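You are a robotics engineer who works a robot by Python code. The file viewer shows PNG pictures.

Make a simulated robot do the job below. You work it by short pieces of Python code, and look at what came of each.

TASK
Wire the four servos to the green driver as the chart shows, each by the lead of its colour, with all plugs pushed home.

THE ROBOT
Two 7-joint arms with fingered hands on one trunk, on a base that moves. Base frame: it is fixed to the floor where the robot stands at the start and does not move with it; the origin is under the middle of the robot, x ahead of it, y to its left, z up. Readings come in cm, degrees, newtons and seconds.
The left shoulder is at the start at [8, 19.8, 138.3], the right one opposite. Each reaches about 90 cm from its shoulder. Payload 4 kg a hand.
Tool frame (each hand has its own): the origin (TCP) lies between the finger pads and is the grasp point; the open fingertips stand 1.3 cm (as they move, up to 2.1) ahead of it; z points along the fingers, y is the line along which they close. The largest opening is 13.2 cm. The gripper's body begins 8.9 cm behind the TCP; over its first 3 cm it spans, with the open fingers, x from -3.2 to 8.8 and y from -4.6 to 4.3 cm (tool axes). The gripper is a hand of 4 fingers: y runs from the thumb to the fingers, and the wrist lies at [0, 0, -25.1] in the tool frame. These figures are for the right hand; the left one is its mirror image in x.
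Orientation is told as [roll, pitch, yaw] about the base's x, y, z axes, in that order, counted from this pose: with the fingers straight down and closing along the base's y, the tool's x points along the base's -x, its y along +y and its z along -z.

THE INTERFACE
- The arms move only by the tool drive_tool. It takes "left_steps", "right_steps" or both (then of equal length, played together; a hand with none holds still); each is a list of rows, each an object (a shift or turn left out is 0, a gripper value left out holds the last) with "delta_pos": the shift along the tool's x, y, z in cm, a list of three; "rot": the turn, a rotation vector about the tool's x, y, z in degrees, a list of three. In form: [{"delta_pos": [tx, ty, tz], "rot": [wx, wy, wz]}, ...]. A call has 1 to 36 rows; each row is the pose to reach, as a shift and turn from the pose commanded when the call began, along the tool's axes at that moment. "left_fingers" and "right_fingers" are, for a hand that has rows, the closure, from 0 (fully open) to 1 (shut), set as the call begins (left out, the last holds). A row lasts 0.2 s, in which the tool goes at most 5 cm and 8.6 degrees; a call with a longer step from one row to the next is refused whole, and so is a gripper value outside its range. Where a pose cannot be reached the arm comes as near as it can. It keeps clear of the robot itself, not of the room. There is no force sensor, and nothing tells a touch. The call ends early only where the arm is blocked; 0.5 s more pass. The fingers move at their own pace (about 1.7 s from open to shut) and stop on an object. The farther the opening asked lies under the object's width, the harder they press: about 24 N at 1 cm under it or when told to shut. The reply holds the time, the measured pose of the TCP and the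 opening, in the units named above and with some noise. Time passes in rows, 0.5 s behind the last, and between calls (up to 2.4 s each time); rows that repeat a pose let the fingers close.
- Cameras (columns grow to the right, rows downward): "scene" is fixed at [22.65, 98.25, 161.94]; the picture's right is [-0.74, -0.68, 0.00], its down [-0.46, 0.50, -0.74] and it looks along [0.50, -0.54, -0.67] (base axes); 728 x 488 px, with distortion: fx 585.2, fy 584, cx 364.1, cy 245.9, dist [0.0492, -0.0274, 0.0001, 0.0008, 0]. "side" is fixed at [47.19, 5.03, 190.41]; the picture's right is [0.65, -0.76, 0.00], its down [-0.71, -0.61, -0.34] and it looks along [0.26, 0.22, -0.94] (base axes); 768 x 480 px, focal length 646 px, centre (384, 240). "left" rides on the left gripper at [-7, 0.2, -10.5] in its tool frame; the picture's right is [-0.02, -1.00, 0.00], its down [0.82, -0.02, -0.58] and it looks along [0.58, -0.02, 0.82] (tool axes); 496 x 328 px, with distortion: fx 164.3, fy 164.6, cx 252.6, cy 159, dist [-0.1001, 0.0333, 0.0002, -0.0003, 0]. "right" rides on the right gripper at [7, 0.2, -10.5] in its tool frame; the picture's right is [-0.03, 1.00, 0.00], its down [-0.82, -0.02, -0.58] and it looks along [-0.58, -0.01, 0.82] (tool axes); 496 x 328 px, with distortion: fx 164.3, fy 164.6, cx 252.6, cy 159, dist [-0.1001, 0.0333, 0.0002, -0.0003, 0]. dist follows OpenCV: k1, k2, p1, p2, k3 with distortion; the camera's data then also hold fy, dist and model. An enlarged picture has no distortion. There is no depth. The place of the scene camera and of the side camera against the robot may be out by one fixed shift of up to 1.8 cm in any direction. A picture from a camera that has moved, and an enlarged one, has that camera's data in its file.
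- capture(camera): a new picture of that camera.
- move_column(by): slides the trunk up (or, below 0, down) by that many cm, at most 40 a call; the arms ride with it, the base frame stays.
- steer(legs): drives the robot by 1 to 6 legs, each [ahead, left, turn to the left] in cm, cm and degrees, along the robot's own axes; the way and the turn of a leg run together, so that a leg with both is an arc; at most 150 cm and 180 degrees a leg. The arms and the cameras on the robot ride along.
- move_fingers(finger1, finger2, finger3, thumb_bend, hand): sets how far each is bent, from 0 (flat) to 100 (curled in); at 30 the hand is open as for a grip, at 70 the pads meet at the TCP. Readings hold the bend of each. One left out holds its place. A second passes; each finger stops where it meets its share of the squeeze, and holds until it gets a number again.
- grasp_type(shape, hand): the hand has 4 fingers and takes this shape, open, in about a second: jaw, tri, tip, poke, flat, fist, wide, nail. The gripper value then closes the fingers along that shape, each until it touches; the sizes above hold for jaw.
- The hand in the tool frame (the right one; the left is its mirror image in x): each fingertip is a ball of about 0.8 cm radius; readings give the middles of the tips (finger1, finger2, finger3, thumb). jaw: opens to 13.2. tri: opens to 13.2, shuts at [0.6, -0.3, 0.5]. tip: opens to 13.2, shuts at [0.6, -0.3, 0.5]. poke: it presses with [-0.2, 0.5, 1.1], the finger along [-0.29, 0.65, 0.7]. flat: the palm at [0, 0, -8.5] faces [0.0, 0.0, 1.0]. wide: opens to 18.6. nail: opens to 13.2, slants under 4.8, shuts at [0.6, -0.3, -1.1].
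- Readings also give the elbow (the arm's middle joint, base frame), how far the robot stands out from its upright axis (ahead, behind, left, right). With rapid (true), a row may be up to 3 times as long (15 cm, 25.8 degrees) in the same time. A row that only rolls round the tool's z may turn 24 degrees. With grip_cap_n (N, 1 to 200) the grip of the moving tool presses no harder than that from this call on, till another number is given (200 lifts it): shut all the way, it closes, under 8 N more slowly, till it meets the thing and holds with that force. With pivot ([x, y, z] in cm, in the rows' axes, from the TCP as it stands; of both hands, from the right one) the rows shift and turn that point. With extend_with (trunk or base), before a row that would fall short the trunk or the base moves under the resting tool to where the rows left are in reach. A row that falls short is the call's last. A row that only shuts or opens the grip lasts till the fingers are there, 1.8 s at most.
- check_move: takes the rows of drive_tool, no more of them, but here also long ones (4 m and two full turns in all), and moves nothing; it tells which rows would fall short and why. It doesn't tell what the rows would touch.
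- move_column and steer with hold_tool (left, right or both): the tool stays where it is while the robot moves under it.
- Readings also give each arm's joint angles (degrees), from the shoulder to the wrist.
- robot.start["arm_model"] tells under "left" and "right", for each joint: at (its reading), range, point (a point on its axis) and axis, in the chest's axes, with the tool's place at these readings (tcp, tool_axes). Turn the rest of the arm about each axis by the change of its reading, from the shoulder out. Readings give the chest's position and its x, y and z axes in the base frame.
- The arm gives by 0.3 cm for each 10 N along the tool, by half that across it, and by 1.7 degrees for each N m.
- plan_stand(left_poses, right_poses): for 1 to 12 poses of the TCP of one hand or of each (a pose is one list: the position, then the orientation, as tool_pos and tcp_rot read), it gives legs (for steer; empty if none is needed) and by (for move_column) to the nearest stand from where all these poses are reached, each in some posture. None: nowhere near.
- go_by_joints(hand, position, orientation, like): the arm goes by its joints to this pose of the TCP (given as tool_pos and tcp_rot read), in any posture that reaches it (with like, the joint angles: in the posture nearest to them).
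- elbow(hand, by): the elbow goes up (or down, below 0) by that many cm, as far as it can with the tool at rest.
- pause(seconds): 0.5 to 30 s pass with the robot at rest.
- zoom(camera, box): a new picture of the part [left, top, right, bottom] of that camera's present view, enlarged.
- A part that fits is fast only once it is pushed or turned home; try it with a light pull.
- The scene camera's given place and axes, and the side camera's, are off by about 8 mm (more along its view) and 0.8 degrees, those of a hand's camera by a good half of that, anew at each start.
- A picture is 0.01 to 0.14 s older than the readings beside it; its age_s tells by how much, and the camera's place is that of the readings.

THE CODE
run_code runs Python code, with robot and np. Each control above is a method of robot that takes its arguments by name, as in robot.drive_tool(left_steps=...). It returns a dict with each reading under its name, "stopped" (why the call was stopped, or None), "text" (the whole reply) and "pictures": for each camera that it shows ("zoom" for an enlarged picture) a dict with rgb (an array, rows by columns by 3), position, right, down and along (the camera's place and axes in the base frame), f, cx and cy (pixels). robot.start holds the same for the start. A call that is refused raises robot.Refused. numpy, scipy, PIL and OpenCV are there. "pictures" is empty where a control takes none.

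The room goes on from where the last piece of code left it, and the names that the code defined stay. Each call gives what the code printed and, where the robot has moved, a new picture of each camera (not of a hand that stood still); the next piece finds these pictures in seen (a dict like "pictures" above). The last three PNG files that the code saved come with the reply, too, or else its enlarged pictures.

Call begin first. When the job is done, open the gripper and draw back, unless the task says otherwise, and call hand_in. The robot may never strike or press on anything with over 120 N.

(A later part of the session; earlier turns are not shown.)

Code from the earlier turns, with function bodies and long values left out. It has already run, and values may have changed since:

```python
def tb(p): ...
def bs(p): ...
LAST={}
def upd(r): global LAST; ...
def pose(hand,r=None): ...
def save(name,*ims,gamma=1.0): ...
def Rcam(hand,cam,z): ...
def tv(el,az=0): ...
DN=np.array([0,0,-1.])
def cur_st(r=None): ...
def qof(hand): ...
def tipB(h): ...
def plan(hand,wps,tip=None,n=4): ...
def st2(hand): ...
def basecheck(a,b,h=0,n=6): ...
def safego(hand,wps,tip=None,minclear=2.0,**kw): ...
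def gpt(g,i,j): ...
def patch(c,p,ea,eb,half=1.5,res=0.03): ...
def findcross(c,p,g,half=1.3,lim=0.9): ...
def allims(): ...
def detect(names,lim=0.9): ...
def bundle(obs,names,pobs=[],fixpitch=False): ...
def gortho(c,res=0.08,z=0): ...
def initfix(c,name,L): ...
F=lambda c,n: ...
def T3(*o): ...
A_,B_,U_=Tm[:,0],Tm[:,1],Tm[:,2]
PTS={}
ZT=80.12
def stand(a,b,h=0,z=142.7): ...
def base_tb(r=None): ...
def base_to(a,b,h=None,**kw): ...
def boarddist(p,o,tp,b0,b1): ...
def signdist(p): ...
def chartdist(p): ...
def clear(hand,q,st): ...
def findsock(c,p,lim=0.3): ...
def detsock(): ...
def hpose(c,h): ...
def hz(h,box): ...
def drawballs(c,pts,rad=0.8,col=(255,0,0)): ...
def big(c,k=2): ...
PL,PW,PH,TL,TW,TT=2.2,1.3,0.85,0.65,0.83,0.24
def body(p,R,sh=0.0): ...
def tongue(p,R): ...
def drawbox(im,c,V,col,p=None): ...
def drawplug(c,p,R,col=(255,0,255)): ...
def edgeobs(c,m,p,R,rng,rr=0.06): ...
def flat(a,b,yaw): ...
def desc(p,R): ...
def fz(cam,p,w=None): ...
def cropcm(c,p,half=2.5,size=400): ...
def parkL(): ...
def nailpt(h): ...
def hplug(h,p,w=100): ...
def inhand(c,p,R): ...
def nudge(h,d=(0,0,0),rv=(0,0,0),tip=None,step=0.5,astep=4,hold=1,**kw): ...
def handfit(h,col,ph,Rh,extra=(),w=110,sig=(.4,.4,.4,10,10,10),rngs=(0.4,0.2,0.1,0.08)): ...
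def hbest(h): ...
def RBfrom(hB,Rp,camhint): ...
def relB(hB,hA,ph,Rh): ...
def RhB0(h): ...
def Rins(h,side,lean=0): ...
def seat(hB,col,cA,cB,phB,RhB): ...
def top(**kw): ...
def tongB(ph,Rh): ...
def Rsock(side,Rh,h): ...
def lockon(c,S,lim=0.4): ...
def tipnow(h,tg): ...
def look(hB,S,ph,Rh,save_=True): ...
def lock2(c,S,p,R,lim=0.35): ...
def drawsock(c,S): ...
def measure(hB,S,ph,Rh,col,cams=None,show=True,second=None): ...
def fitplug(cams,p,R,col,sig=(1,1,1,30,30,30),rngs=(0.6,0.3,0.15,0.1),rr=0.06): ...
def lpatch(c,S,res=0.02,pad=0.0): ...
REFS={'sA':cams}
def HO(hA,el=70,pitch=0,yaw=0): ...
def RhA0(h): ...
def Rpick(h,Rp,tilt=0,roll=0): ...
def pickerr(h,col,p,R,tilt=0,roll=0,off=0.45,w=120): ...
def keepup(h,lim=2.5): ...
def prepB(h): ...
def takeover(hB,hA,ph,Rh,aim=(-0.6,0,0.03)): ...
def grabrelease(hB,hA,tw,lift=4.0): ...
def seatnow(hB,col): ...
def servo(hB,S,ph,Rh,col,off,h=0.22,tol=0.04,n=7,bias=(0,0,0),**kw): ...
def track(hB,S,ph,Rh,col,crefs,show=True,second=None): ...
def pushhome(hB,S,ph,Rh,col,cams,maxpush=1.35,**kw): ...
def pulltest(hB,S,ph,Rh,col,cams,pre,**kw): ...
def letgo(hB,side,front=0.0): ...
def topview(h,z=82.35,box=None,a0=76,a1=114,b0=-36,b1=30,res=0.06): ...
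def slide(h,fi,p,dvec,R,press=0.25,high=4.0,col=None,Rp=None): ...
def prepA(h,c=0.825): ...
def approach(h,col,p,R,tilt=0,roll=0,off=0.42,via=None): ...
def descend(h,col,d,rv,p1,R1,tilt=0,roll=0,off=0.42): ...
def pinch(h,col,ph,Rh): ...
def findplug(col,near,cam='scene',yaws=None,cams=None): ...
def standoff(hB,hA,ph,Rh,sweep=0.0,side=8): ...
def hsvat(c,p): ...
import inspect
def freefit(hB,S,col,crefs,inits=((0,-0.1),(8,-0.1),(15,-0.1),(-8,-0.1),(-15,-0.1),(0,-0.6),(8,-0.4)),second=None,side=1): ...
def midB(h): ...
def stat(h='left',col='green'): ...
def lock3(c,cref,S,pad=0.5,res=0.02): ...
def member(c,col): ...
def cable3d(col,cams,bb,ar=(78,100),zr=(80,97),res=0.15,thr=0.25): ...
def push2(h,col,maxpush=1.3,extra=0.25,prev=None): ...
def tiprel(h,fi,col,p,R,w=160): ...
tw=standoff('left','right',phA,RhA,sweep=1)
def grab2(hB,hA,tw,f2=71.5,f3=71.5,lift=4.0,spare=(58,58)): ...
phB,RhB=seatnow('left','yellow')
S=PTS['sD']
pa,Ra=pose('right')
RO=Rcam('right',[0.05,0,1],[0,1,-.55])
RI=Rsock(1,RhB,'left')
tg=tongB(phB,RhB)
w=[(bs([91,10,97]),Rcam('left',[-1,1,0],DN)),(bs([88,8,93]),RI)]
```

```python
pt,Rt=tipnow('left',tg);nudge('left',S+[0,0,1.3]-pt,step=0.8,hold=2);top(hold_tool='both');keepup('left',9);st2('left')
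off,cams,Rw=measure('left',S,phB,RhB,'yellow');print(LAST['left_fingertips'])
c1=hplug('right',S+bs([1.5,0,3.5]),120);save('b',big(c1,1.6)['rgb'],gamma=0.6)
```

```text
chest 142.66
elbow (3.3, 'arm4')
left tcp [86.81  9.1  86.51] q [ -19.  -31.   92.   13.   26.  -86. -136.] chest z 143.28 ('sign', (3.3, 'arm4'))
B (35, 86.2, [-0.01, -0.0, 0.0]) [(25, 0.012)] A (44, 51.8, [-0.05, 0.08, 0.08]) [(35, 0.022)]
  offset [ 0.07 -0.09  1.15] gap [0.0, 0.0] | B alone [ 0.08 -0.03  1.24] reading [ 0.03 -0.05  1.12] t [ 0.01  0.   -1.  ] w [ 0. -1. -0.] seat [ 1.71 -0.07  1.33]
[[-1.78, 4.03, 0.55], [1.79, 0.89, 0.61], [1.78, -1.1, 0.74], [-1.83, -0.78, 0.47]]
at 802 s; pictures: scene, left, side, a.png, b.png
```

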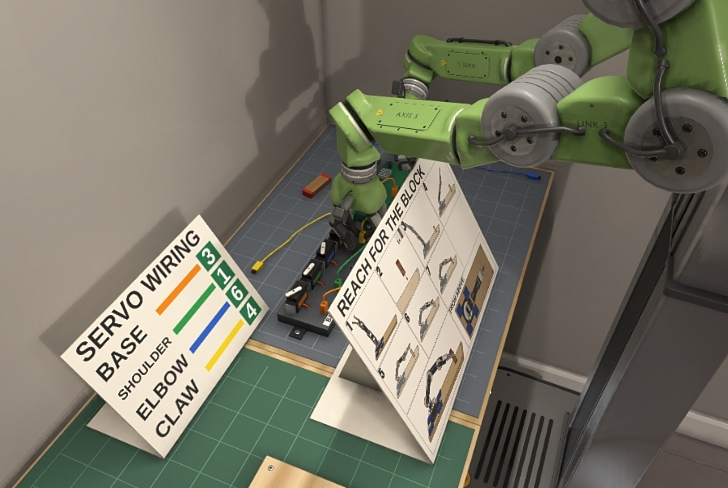

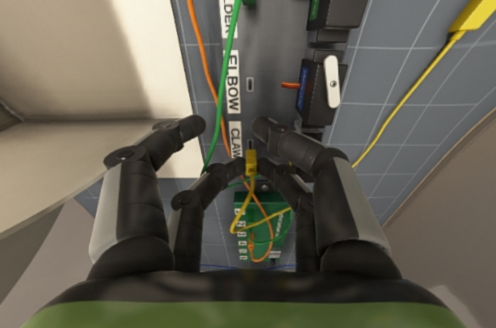

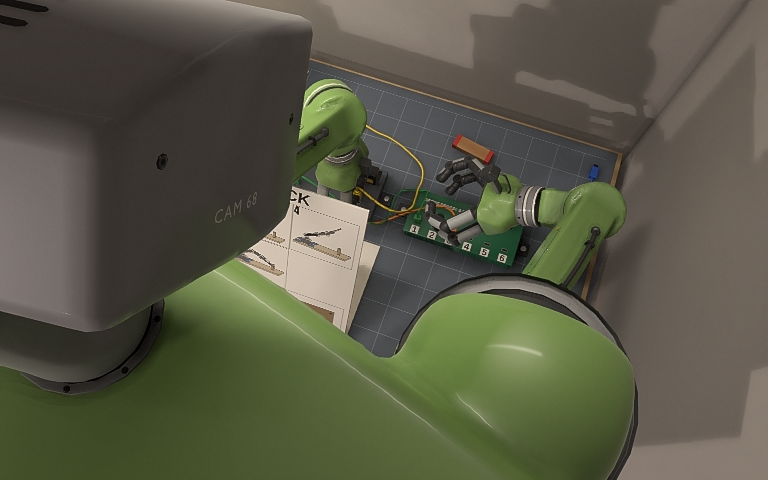

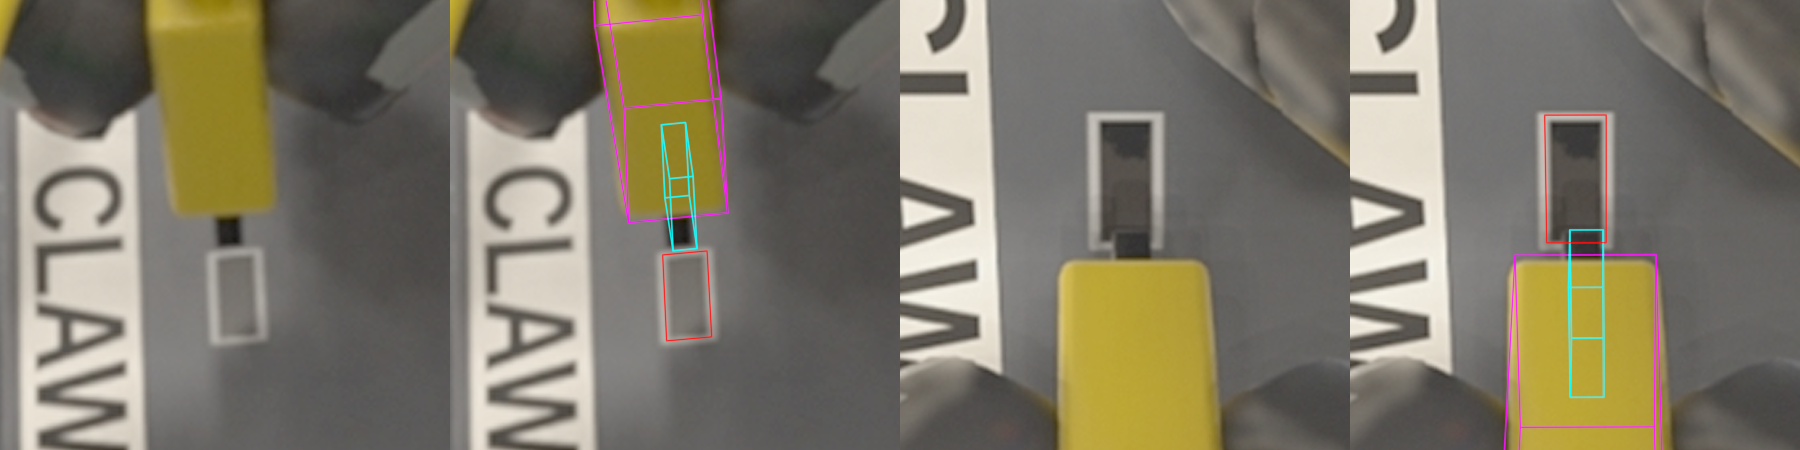

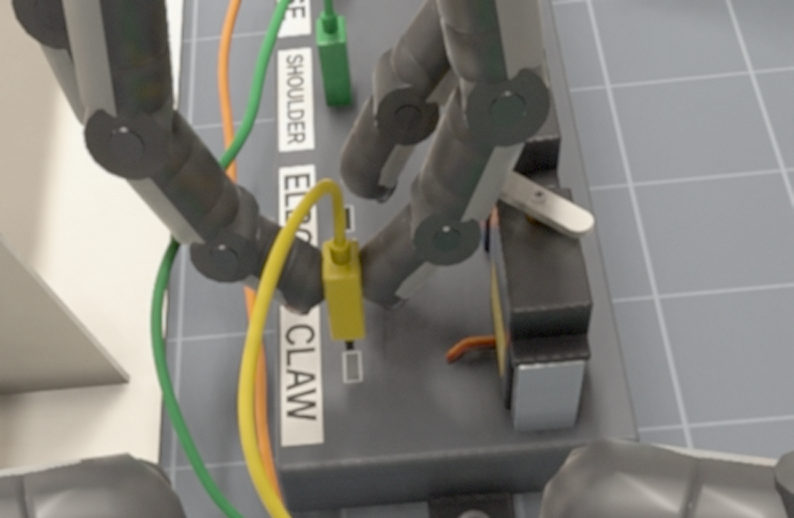

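```python
nudge('left',np.array([0,0,.45])-off,hold=2)
off,cams,Rw=measure('left',S,phB,RhB,'yellow',show=False)
off,cams,ok=servo('left',S,phB,RhB,'yellow',off);print(ok);keepup('left',2.0)
if ok:
    nudge('left',np.array([0,0,-0.25])-off*[.5,.5,1],step=.15,hold=2)
    o,Rw,sp,sR=stat('left','yellow')
```

```text
B (27, 94.3, [0.04, -0.06, 0.04]) [(27, 0.015)] A (38, 35.5, [0.06, 0.06, 0.05]) [(32, 0.019)]
  offset [0.01 0.01 0.73] gap [0.0, 0.0] | B alone [0.   0.05 0.79] reading [0.09 0.02 0.71] t [ 0.01  0.   -1.  ] w [ 0. -1. -0.] seat [ 1.7  -0.08  1.33]
B (21, 85.2, [0.06, -0.05, 0.03]) [(27, 0.017)] A (17, 27.1, [0.07, 0.06, 0.05]) [(32, 0.016)]
  offset [-0.11 -0.11  0.28] gap [0.01, 0.01] | B alone [-0.1  -0.1   0.29] reading [-0.04  0.06  0.22] t [ 0.01  0.   -1.  ] w [ 0. -1. -0.] seat [ 1.7  -0.08  1.33]
B (15, 95.3, [0.06, 0.05, -0.03]) [(27, 0.023)] A (23, 27.7, [-0.07, 0.04, 0.04]) [(32, 0.016)]
  offset [-0.01 -0.05  0.22] gap [0.0, 0.0] | B alone [-0.01  0.01  0.32] reading [0.05 0.11 0.14] t [ 0.01  0.   -1.  ] w [ 0. -1. -0.] seat [ 1.71 -0.08  1.33]
B (11, 93.6, [-0.12, 0.09, -0.06]) [(27, 0.019)] A (21, 25.2, [-0.05, 0.04, 0.04]) [(32, 0.018)]
  offset [0.07 0.03 0.19] gap [0.0, 0.0] | B alone [0.07 0.04 0.2 ] reading [0.1  0.18 0.21] t [ 0.01  0.   -1.  ] w [ 0. -1. -0.] seat [ 1.71 -0.08  1.33]
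B (10, 94.1, [-0.12, 0.08, -0.06]) [(27, 0.019)] A (23, 32.5, [-0.06, 0.04, 0.04]) [(32, 0.015)]
  offset [0.02 0.08 0.27] gap [0.0, 0.0] | B alone [0.02 0.06 0.25] reading [0.06 0.2  0.26] t [ 0.01  0.   -1.  ] w [ 0. -1. -0.] seat [ 1.71 -0.08  1.33]
B (19, 83.7, [0.06, -0.11, 0.07]) [(27, 0.02)] A (25, 29.4, [-0.05, 0.04, 0.04]) [(32, 0.016)]
  offset [ 0.02 -0.    0.21] gap [0.01, 0.01] | B alone [0.02 0.06 0.31] reading [0.1  0.2  0.17] t [ 0.01  0.   -1.  ] w [ 0. -1. -0.] seat [ 1.71 -0.08  1.33]
True
elbow (2.7, 'arm4')
tongue [ 0.06 -0.1  -0.11] t [ 0.02 -0.03 -1.  ] w [-0.04 -1.    0.02] [(33, 0.019), (27, 0.021)] seat [ 1.69 -0.07  1.33] t in hand [ 0.   -0.01  1.  ] (0.03, [0.02, 0.07, 0.06]) (0.053, [0.12, -0.0, -0.0])
   tips [[1.79, 0.89, 0.61], [1.78, -1.1, 0.74], [-1.83, -0.78, 0.47]] [50.0, 69.0, 68.0, 70.0] tcp [86.88  9.12 85.23] z [ 0.01 -0.02 -1.  ] sign 2.0
at 812 s; pictures: scene, left, side, a.png
```

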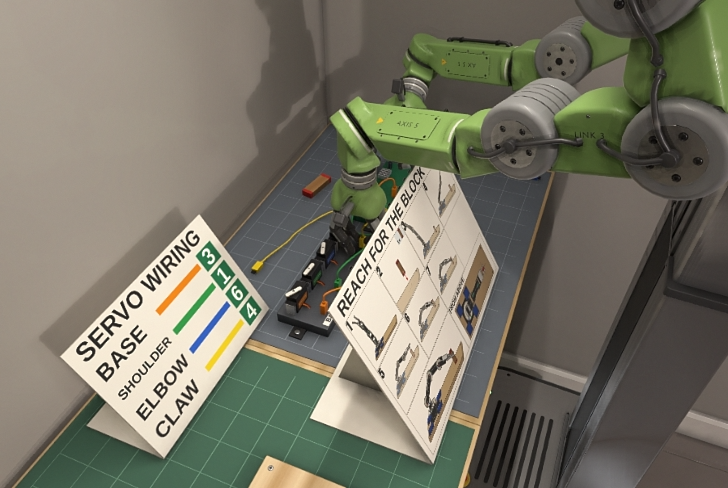

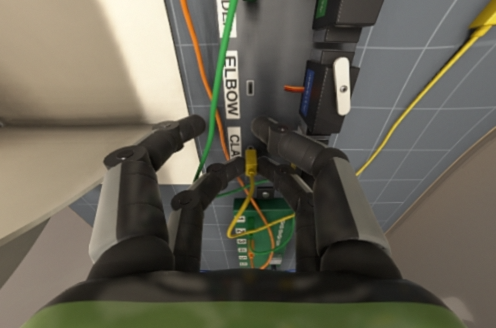

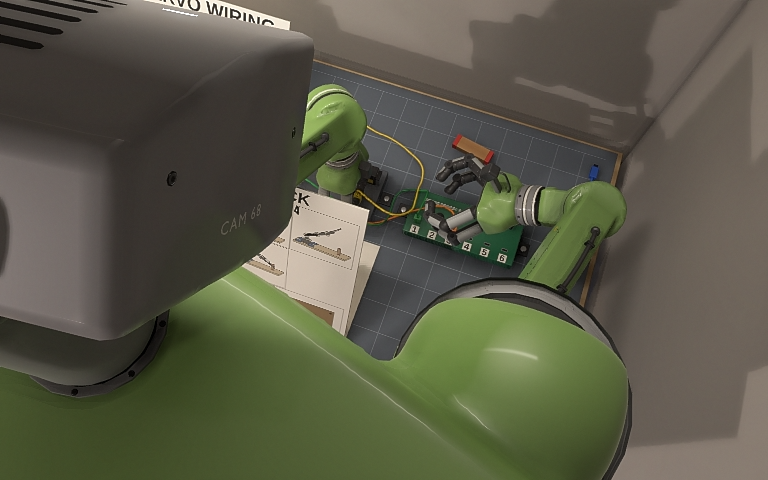

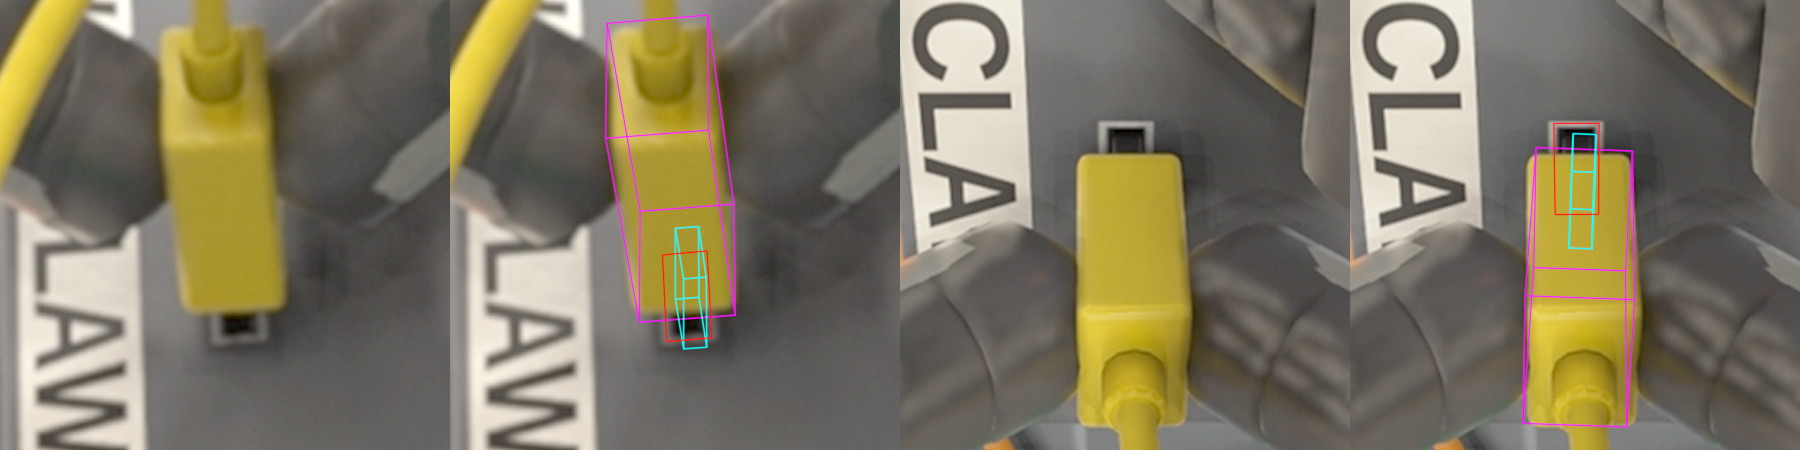

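```python
nudge('left',bs([-0.04,0.07,-0.08]),step=0.1,hold=2)
o,pre=push2('left','yellow',maxpush=0.8);print(tb(o),pre)
```

```text
tongue [-0.07  0.03 -0.31] t [-0.08  0.02 -1.  ] w [ 0.01 -1.   -0.02] [(26, 0.014), (27, 0.014)] seat [ 1.8  -0.14  1.28] t in hand [-0.04  0.1   0.99] (0.06, [-0.04, 0.08, 0.07]) (0.074, [0.04, 0.09, -0.07])
   tips [[1.79, 0.89, 0.61], [1.78, -1.1, 0.74], [-1.83, -0.78, 0.47]] [50.0, 69.0, 68.0, 70.0] tcp [86.93  9.34 84.91] z [ 0.01 -0.02 -1.  ] sign 1.6
tongue [ 0.1   0.04 -0.36] t [ 0.08  0.01 -1.  ] w [ 0.02 -1.   -0.01] [(30, 0.026), (30, 0.011)] seat [ 1.85 -0.13  1.27] t in hand [-0.04 -0.06  1.  ] (0.082, [-0.04, 0.08, 0.07]) (0.065, [0.02, 0.0, 0.0])
   tips [[1.79, 0.89, 0.61], [1.74, -1.12, 0.61], [-1.83, -0.78, 0.47]] [50.0, 69.0, 68.0, 70.0] tcp [86.8   9.48 84.9 ] z [ 0.02 -0.02 -1.  ] sign 1.4
tongue [-0.    0.16 -0.43] t [-0.03  0.02 -1.  ] w [-0.1  -0.99 -0.01] [(26, 0.029), (32, 0.013)] seat [ 1.63 -0.1   0.98] t in hand [-0.04  0.04  1.  ] (0.093, [-0.06, 0.09, 0.08]) (0.073, [0.04, -0.09, 0.07])
   tips [[1.79, 0.89, 0.61], [1.74, -1.12, 0.61], [-1.83, -0.78, 0.47]] [50.0, 69.0, 68.0, 70.0] tcp [86.93  9.3  84.58] z [ 0.02 -0.02 -1.  ] sign 1.2
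tongue [-0.04 -0.01 -0.67] t [-0.02 -0.01 -1.  ] w [-0.1  -0.99  0.01] [(33, 0.015), (32, 0.011)] seat [ 1.75 -0.12  0.88] t in hand [-0.02  0.03  1.  ] (0.102, [-0.04, 0.08, 0.07]) (0.085, [0.1, -0.01, 0.01])
   tips [[1.83, 0.86, 0.36], [1.74, -1.12, 0.61], [-1.83, -0.78, 0.47]] [50.0, 70.0, 68.0, 70.0] tcp [86.8   9.43 84.24] z [ 0.02 -0.02 -1.  ] sign 1.0
[-0.04 -0.01 -0.67] 0.4719610213874683
at 816 s; pictures: scene, left, side, a.png
```

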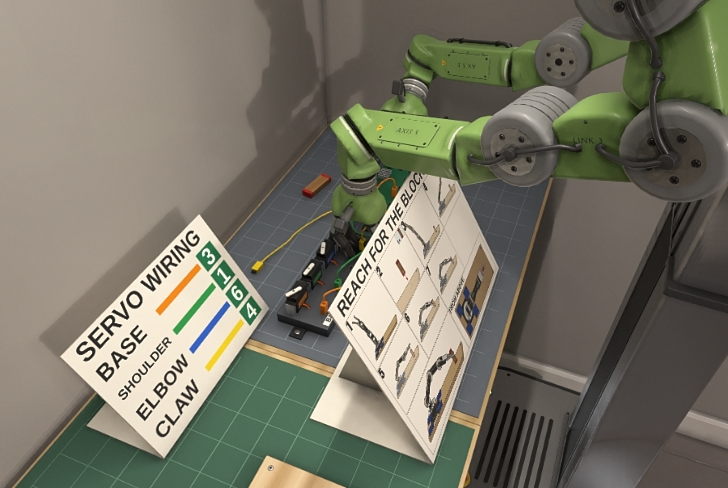

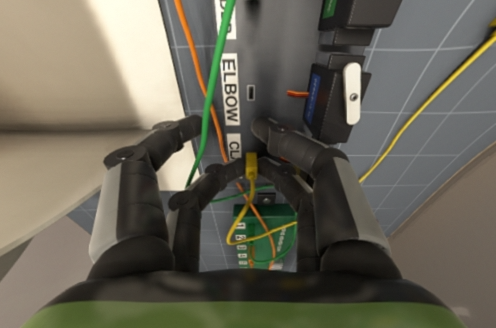

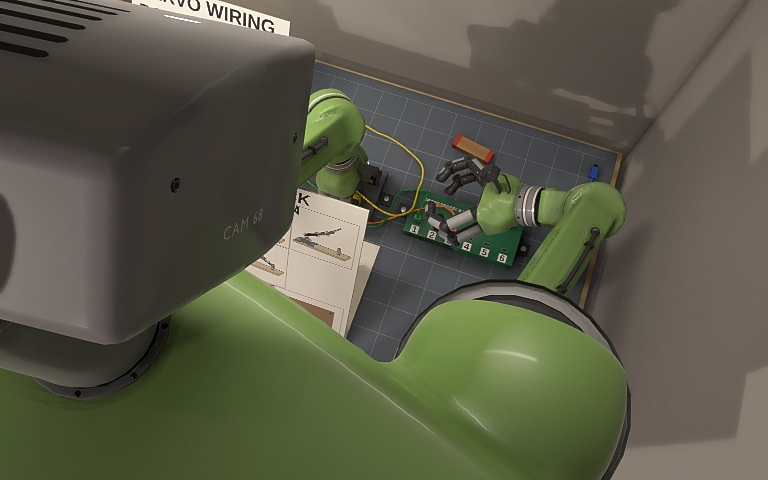

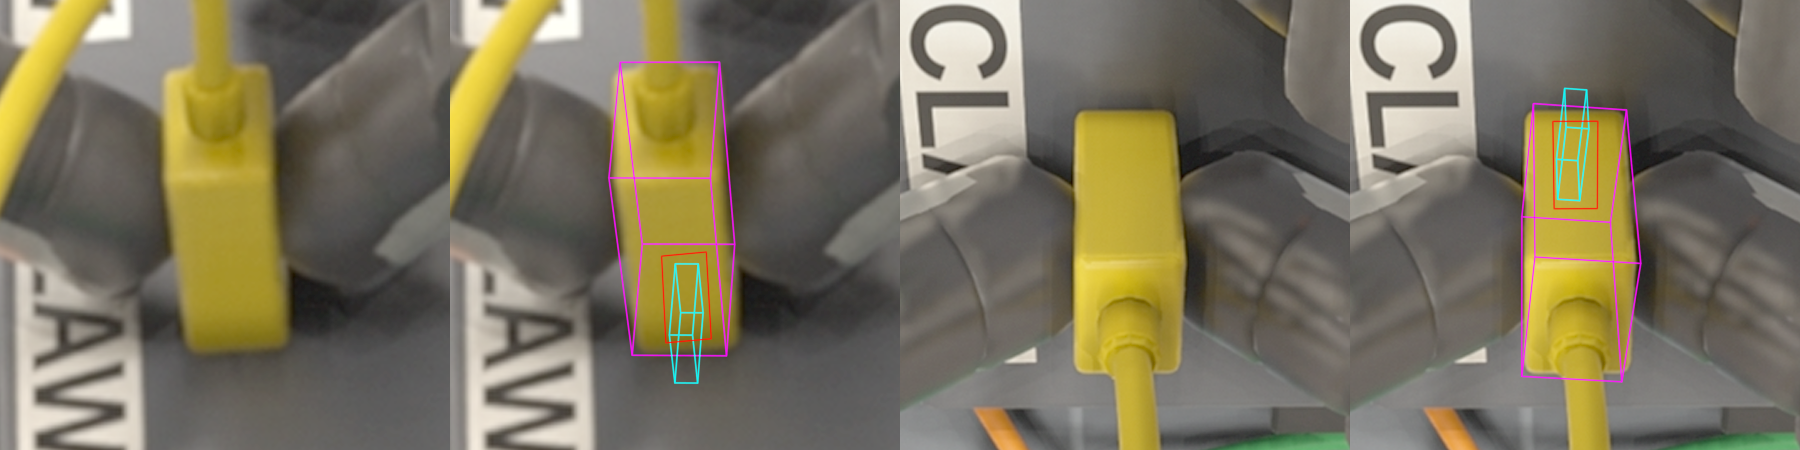

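```python
def toppress(h,col,side,pre=0.55):
    """fingers are open beside the plug: rise, close them over its top corners and press"""
    tp=tipB(h);top_=S+[0,0,PL]
    pb,Rb=hbest(h);m=pb+Rb@tp
    nudge(h,[0,0,top_[2]+1.3-m[2]],step=0.4,hold=1);keepup(h,2.5)
    o,Rw,sp,sR=stat(h,col);pb,Rb=pose(h)
    g=Rb@(sp-sR[:,0]*PL/2-tp);d=tb(g);nudge(h,bs([d[0],d[1]+0.55*side,0]),step=0.3,hold=1)
    upd(robot.move_fingers(finger2=70,finger3=70,hand=h));upd(robot.pause(seconds=0.5))
    pb,Rb=hbest(h);m=pb+Rb@midB(h);print('balls over the top',tb(m-top_))
    nudge(h,[0,0,top_[2]+0.65-m[2]],step=0.2,hold=1);keepup(h,1.5)
    nudge(h,[0,0,-pre],step=0.1,hold=3)
    pb,Rb=hbest(h);print('pressed',tb(pb+Rb@midB(h)-top_),LAST[h+'_fingertips'][1:3],clear(h,qof(h),cur_st())['sign'])
    nudge(h,bs([0,0.1*side,pre+0.8]),step=0.3,hold=1);keepup(h,2.5)
    upd(robot.move_fingers(finger2=63,finger3=63,hand=h))
    return stat(h,col)
keepup('left',9)
nudge('left',[0,0,0.2],step=0.1,hold=1)
upd(robot.move_fingers(finger2=64,finger3=66,hand='left'));REFS['sD']=cams
o,Rw,sp,sR=toppress('left','yellow',+1)
```

```text
elbow (1.7, 'arm4')
elbow (2.9, 'arm4')
tongue [ 0.05 -0.02 -0.66] t [ 0.07 -0.01 -1.  ] w [-0.   -1.    0.01] [(36, 0.01), (33, 0.012)] seat [ 1.87 -0.13  2.98] t in hand [-0.01 -0.06  1.  ] (0.053, [-0.04, 0.09, 0.08]) (0.047, [0.06, -0.06, 0.04])
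   tips [[1.85, 1.78, 0.49], [1.82, -1.48, 0.54], [-1.83, -0.78, 0.47]] [50.0, 64.0, 66.0, 70.0] tcp [86.81  9.47 86.25] z [ 0.01 -0.02 -1.  ] sign 2.9
balls over the top [-0.05  0.65  1.15]
pressed [0.01 0.56 0.57] [[1.78, 0.8, 0.54], [1.86, -0.86, 0.61]] (1.8, 'arm4')
elbow (2.7, 'arm4')
tongue [ 0.03 -0.04 -0.66] t [ 0.02 -0.02 -1.  ] w [-0.02 -1.    0.02] [(36, 0.009), (34, 0.028)] seat [ 2.47 -0.12  3.21] t in hand [ 0.   -0.01  1.  ] (0.057, [-0.04, 0.08, 0.07]) (0.064, [0.14, -0.03, 0.02])
   tips [[1.81, 1.89, 0.5], [1.7, -1.91, 0.52], [-1.83, -0.78, 0.47]] [50.0, 63.0, 63.0, 70.0] tcp [86.78 10.02 86.51] z [ 0.01 -0.02 -1.  ] sign 2.7
at 831 s; pictures: scene, left, side, a.png
```

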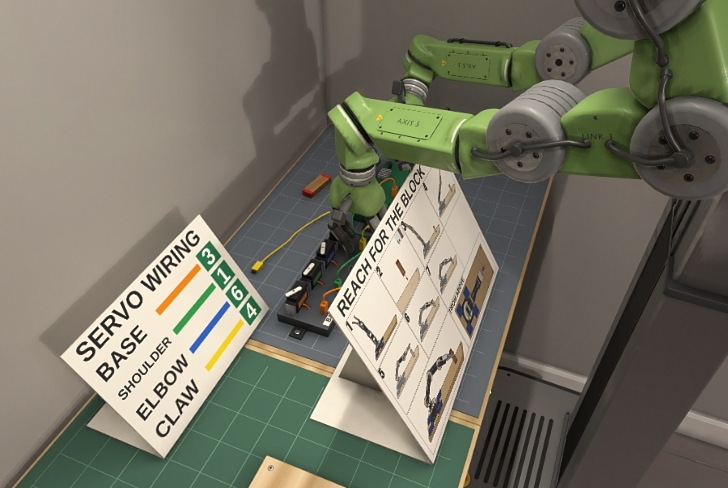

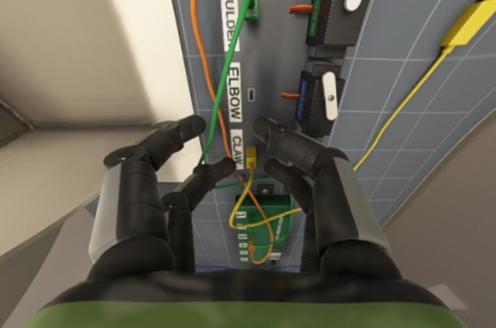

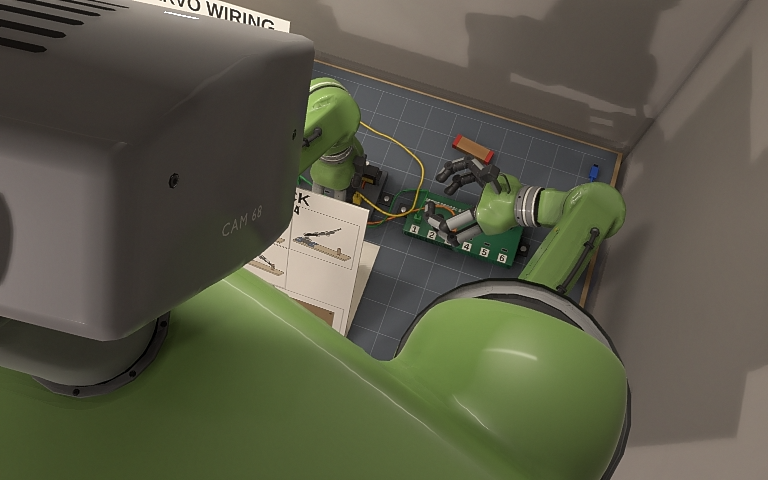

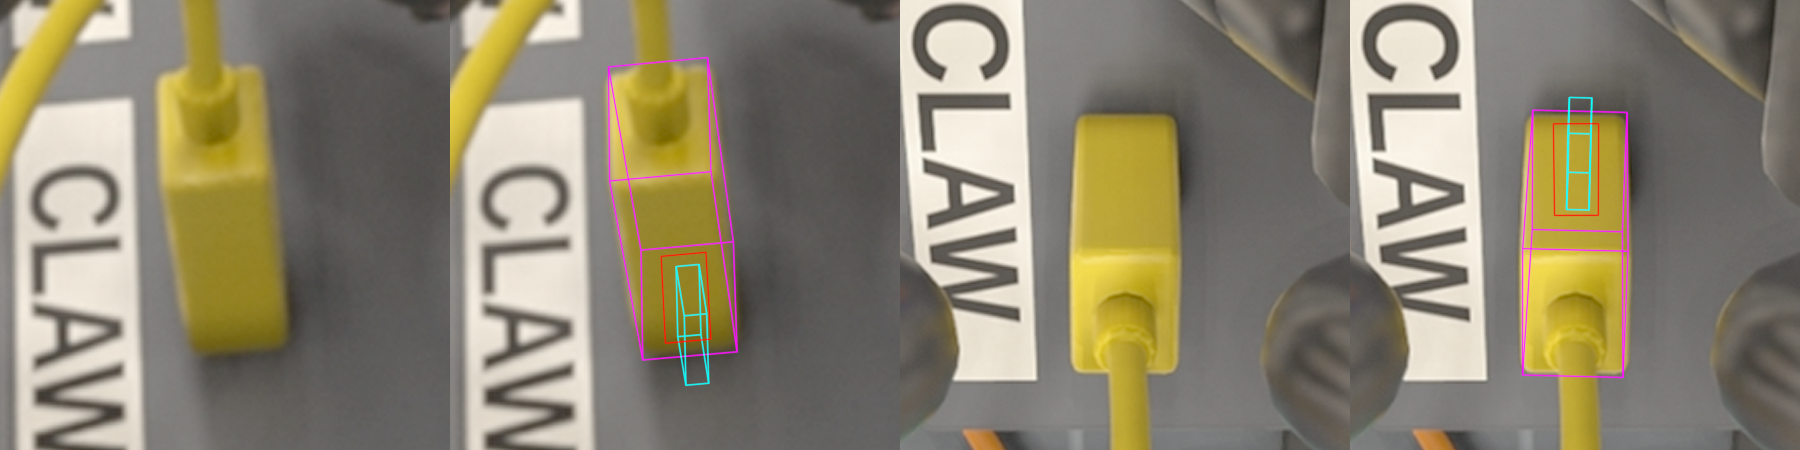

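```python
nudge('left',bs([0,0.5,2.5]),step=0.6);nudge('left',bs([0.5,2,6]),step=1);keepup('left',9);st2('left')
w=[(bs([88,-6,101]),Rcam('right',[0,1,1],[0,1,-1])),(bs([86,-14,101]),Rcam('right',[-.3,1,0],DN)),(bs([83,-18,101]),Rcam('right',[-1,0,0],DN))]
safego('right',w,step=3);st2('right');prepB('right')
pL,RL,cY=findplug('yellow',(104,18,90),cam='side')
cS=fz('scene',pL);pL,RL,inf=fitplug([cY,cS],pL,RL,'yellow',sig=(1,1,.01,.1,.1,20));print(desc(pL,RL),inf)
RP=Rpick('left',RL,5,0);tgt=pL+0.42*RL[:,0];tgt[2]=ZT
wl=[(bs([90,16,102]),None),(bs([92,19,104]),Rcam('left',[-1,0,0],tv(85))),(bs([98,17,97]),Rcam('left',[-.4,-1,0],DN)),(tgt+[0,0,11],RP),(tgt,RP)]
top();print(plan('left',wl,tip=nailpt('left')))
```

```text
elbow (5.5, 'palm')
left tcp [87.23 12.6  95.  ] q [ -13.  -42.   96.   39.   38. -114. -129.] chest z 140.96 ('sign', (5.5, 'palm'))
right tcp [ 82.94 -18.11 100.9 ] q [   0.  -42.   77.   77.   60. -147.  -33.] chest z 141.92 ('right', (13.0, 'knuckle'))
[[1.86, -1.86, -2.72], [-1.7, 2.93, 0.54], [-1.79, -2.93, 0.45], [1.86, -4.86, 0.52]]
yellow pos [103.08  15.54  80.54] t [ 0.2   0.98 -0.  ] n [0. 0. 1.] [(13, 0.005)]
pos [103.02  15.46  80.54] t [0.13 0.99 0.  ] n [ 0. -0.  1.] [(14, 0.039), (14, 0.057)]
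chest 142.74
   [ -13.  -40.   95.   39.   38. -113. -129.] 0.0 ('sign', (5.7, 'palm'))
   [ -10.  -34.   95.   41.   46. -127. -125.] 0.0 ('sign', (6.5, 'palm'))
   [  -3.  -29.   95.   39.   43. -125.  -42.] 0.0 ('sign', (7.9, 'knuckle'))
   [  -3.   -4.   88.    2.   32. -104.   15.] 0.01 ('chart', (7.8, 'knuckle'))
   [ -6.  15.  60.   2.  23. -93.  29.] 0.0 ('back', (5.6, 'knuckle'))
   [ -6.  36.  22.   2.  14. -71.  22.] 0.01 ('chart', (5.5, 'knuckle'))
[ -5.86  36.1   22.01   2.    13.89 -70.88  22.46]
at 845 s; pictures: scene, right, left, side, 1200_zoom.png, 1201_zoom.png
```

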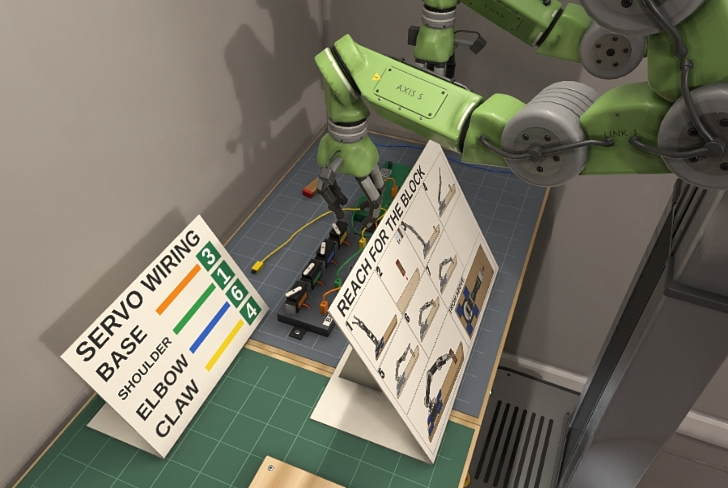

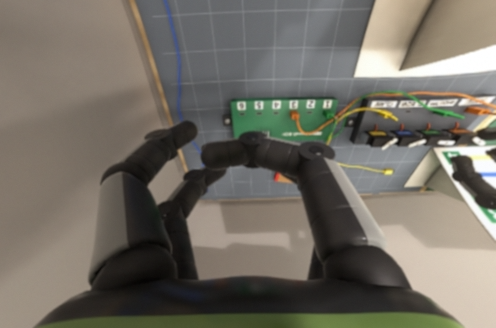

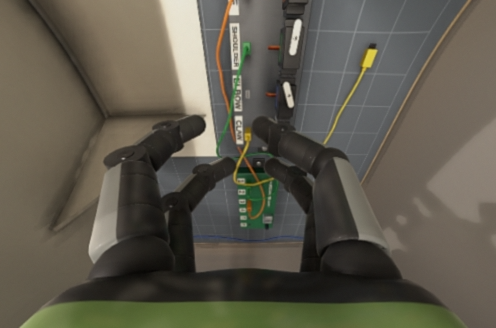

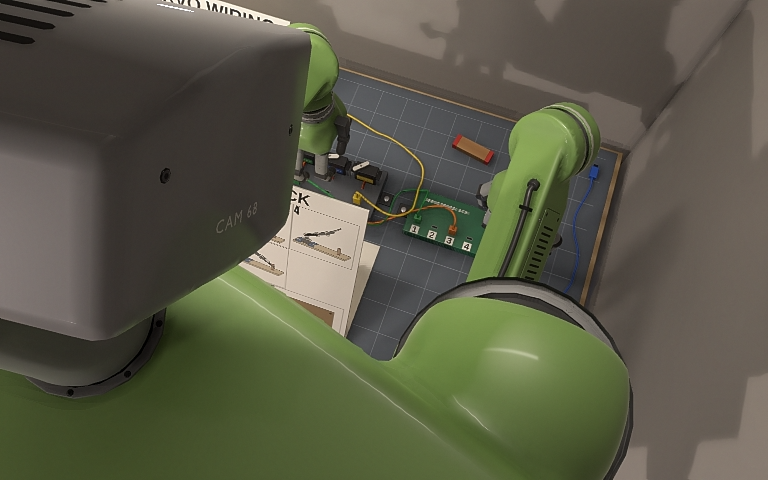

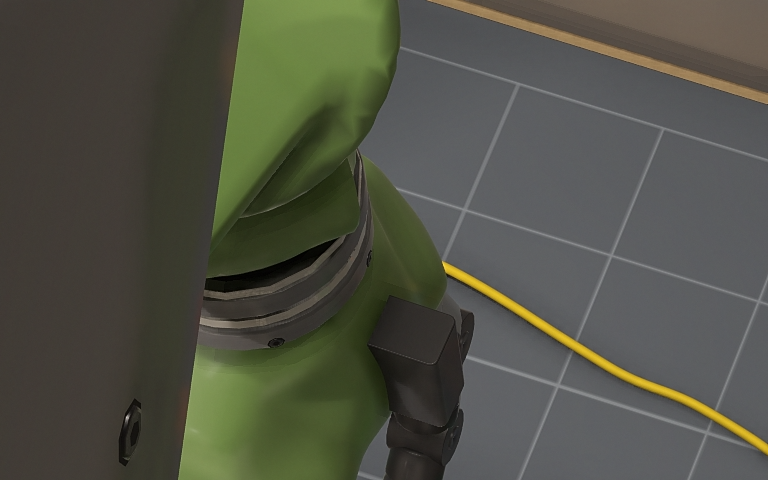

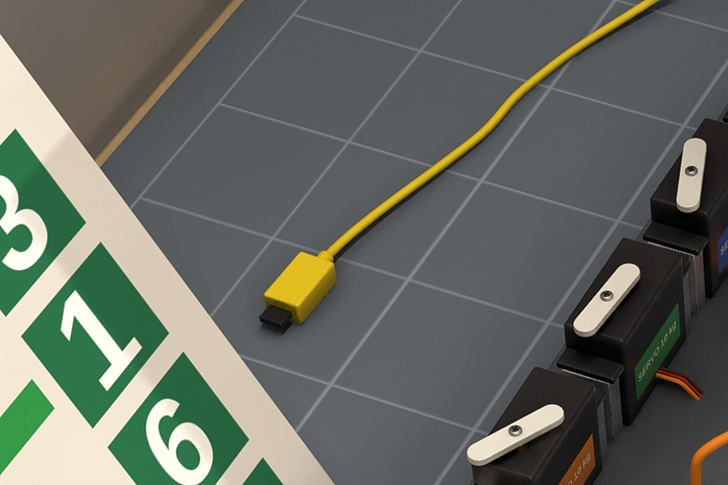

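```python
pL,RL,_=findplug('yellow',(103.7,18.3,85),cams=[cS])
safego('left',wl[:2],tip=nailpt('left'),step=3)
if basecheck(46.3,3.0,-1.9)>3: base_to(46.3,3.0)
safego('left',[(bs([99,17,98]),Rcam('left',[-.4,-1,0],DN))],tip=nailpt('left'),step=3);keepup('left',6)
prepA('left');TILT=5
d,rv,c,p1,R1=approach('left','yellow',pL,RL,TILT,0)
save('a',drawplug(big(c,1.5),p1,R1),gamma=0.8);print(clear('left',qof('left'),cur_st()))
```

```text
yellow pos [103.97  18.08  80.54] t [0.05 1.   0.  ] n [-0. -0.  1.] [(32, 0.003)]
basecheck [('sign', (9.0, 'cam')), ('right', (12.8, 'knuckle'))]
base [46.62  3.24 -1.38]
2.25
left tcp [103.88  20.31  83.13] q [ -4.  12.  51.  13.  21. -89.  31.] chest z 140.97 ('chart', (3.7, 'palm'))
plug pos [104.04  18.08  80.55] t [0.04 1.   0.  ] n [-0. -0.  1.] [(44, 0.02)] to go [ 0.23  0.04 -3.26] turn [-0.19  0.15 -0.05] height: cam 3.26 reading 3.08 size 3.01
{'sign': (4.9, 'arm3'), 'chart': (3.7, 'palm'), 'back': (5.3, 'knuckle'), 'right': (46.7, 'cam')}
at 860 s; pictures: scene, right, left, side, a.png
```

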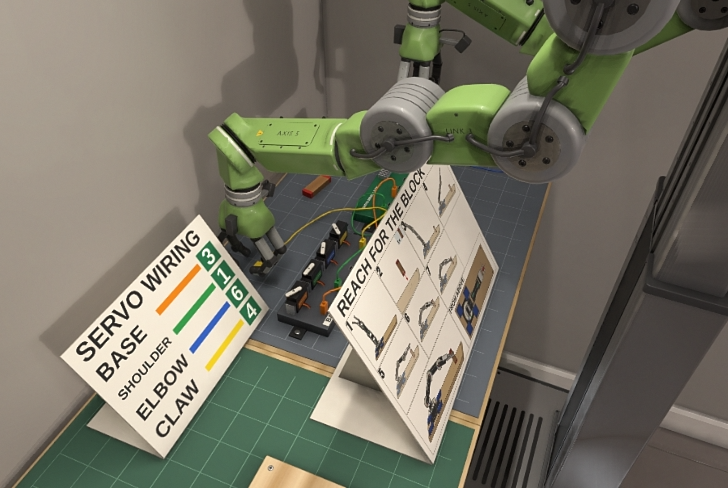

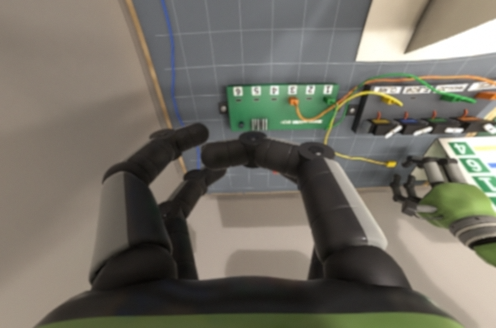

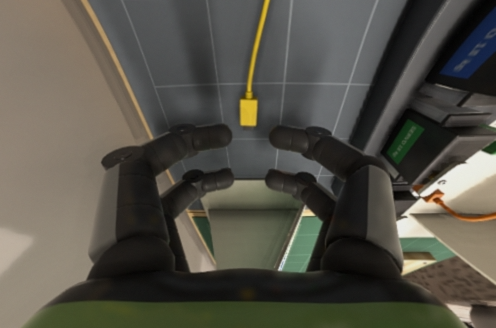

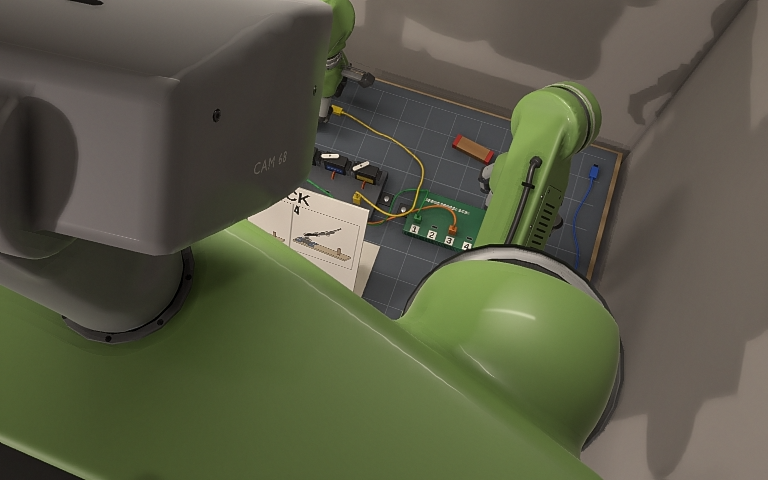

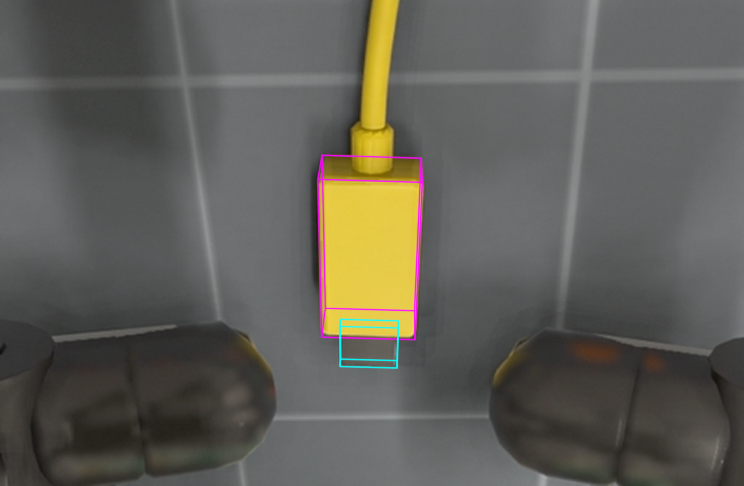

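```python
ph,Rh=descend('left','yellow',d,rv,p1,R1,TILT,0);st2('left')
phA,RhA=pinch('left','yellow',ph,Rh)
```

```text
plug pos [104.01  18.    80.55] t [0.04 1.   0.  ] n [-0. -0.  1.] [(41, 0.01)] to go [-0.22 -0.16 -0.54] turn [-0.18 -0.    0.06] height: cam 0.54 reading 0.54 size 0.45
plug pos [103.99  18.02  80.55] t [0.04 1.   0.  ] n [-0. -0.  1.] [(39, 0.014)] to go [-0.01  0.09 -0.16] turn [ 0.36 -0.15 -0.03] height: cam 0.16 reading -0.01 size 0.01
in hand [-2.11 -0.01 -0.52]
left tcp [104.1   20.21  80.03] q [ -4.  18.  40.  12.  19. -83.  28.] chest z 140.84 ('chart', (3.2, 'flange'))
[[-1.84, 1.22, -1.13], [1.8, 0.59, -1.17], [1.82, -0.58, -1.32], [-1.74, -1.34, -1.1]]
left in hand [-2.09 -0.07 -0.53] t [ 1.   -0.01  0.08] n [ 0.08 -0.02 -1.  ] [(37, 0.014)] | world pos [103.83  18.06  83.45] t [0.03 1.   0.  ] n [-0.02 -0.    1.  ]
at 866 s; pictures: scene, left, side, a.png
```

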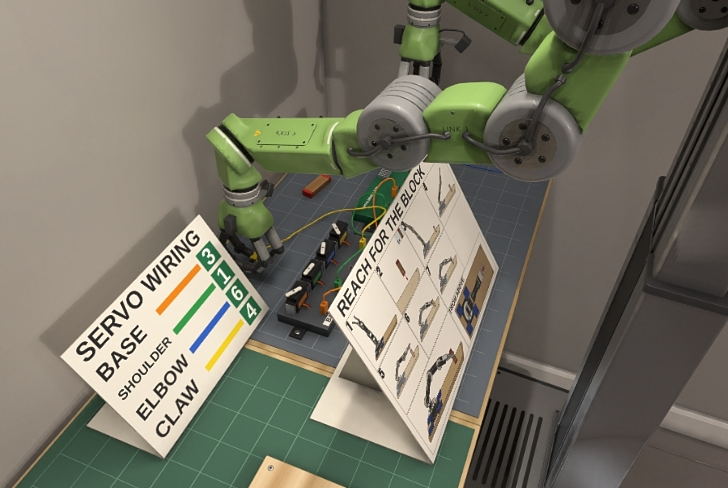

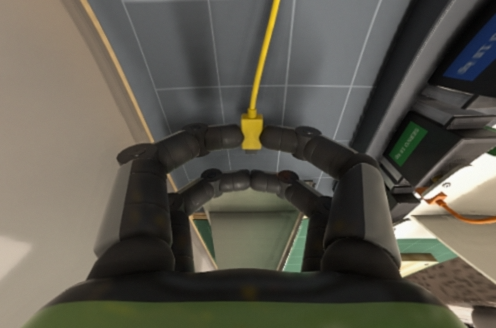

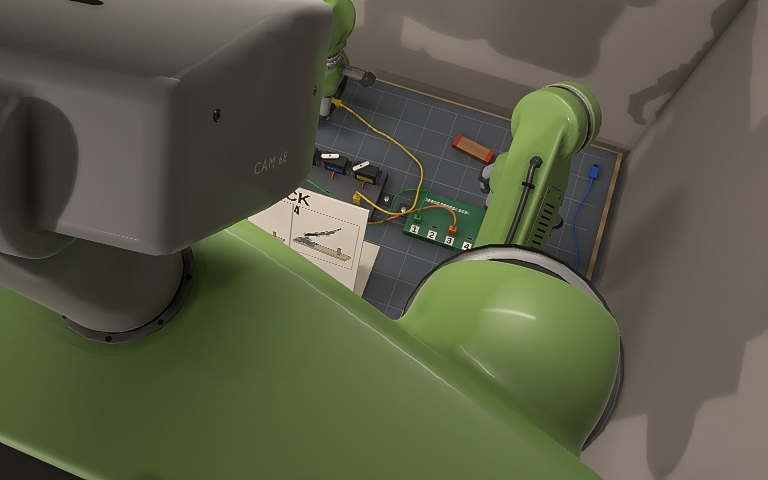

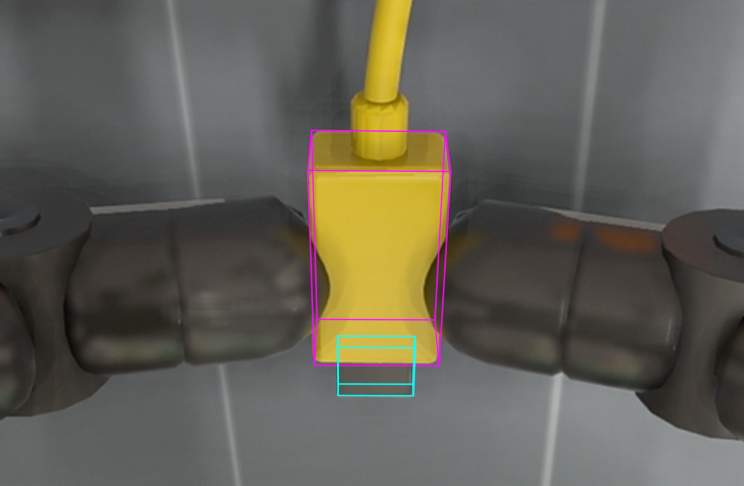

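```python
safego('left',[(bs([103,16,93]),Rcam('left',[0,-1,0],DN))],tip=phA,step=2);keepup('left',6)
if basecheck(44.2,3.0,-1.9)>3: base_to(44.2,3.0)
RA=HO('left',70,30,10)@RhA.T;G=bs([95,5.5,98])
w=[(bs([97,7,97]),Rcam('left',[1,-.3,0],[0,-.2,-1])),(G,RA)]
safego('left',w,tip=phA,step=2,hold=1);top(hold_tool='both');keepup('left',3);st2('left');st2('right')
upd(robot.move_fingers(thumb_bend=35,hand='right'));print(LAST['right_fingertips'],LAST['right_bend'])
c,p1,R1,phA,RhA=handfit('left','yellow',phA,RhA,sig=(.2,.2,.08,5,6,4),rngs=(0.3,0.15,0.08))
save('a',drawplug(big(c,1.5),p1,R1),fz('scene',G+bs([0,-6,-6]),200)['rgb'],gamma=0.8)
```

```text
basecheck [('chart', (4.8, 'knuckle')), ('right', (13.1, 'knuckle'))]
base [44.83  2.86 -1.88]
chest 142.08
left tcp [94.74  6.37 95.81] q [   7.    5.   63.    4.   91. -116.   35.] chest z 142.08 ('sign', (5.1, 'arm3'))
right tcp [ 82.95 -17.85 102.03] q [   0.  -46.   85.   72.   58. -144.  -34.] chest z 142.08 ('right', (13.4, 'knuckle'))
[[1.74, -1.97, -2.9], [-1.7, 2.93, 0.54], [-1.79, -2.93, 0.45], [1.81, -6.12, 0.41]] [92.0, 57.0, 57.0, 32.0]
left in hand [-2.08 -0.08 -0.55] t [ 1.   -0.02  0.04] n [ 0.04 -0.02 -1.  ] [(39, 0.011)] | world pos [95.22  5.54 97.84] t [-0.26  0.55 -0.79] n [0.16 0.83 0.53]
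at 877 s; pictures: scene, right, left, side, a.png
```

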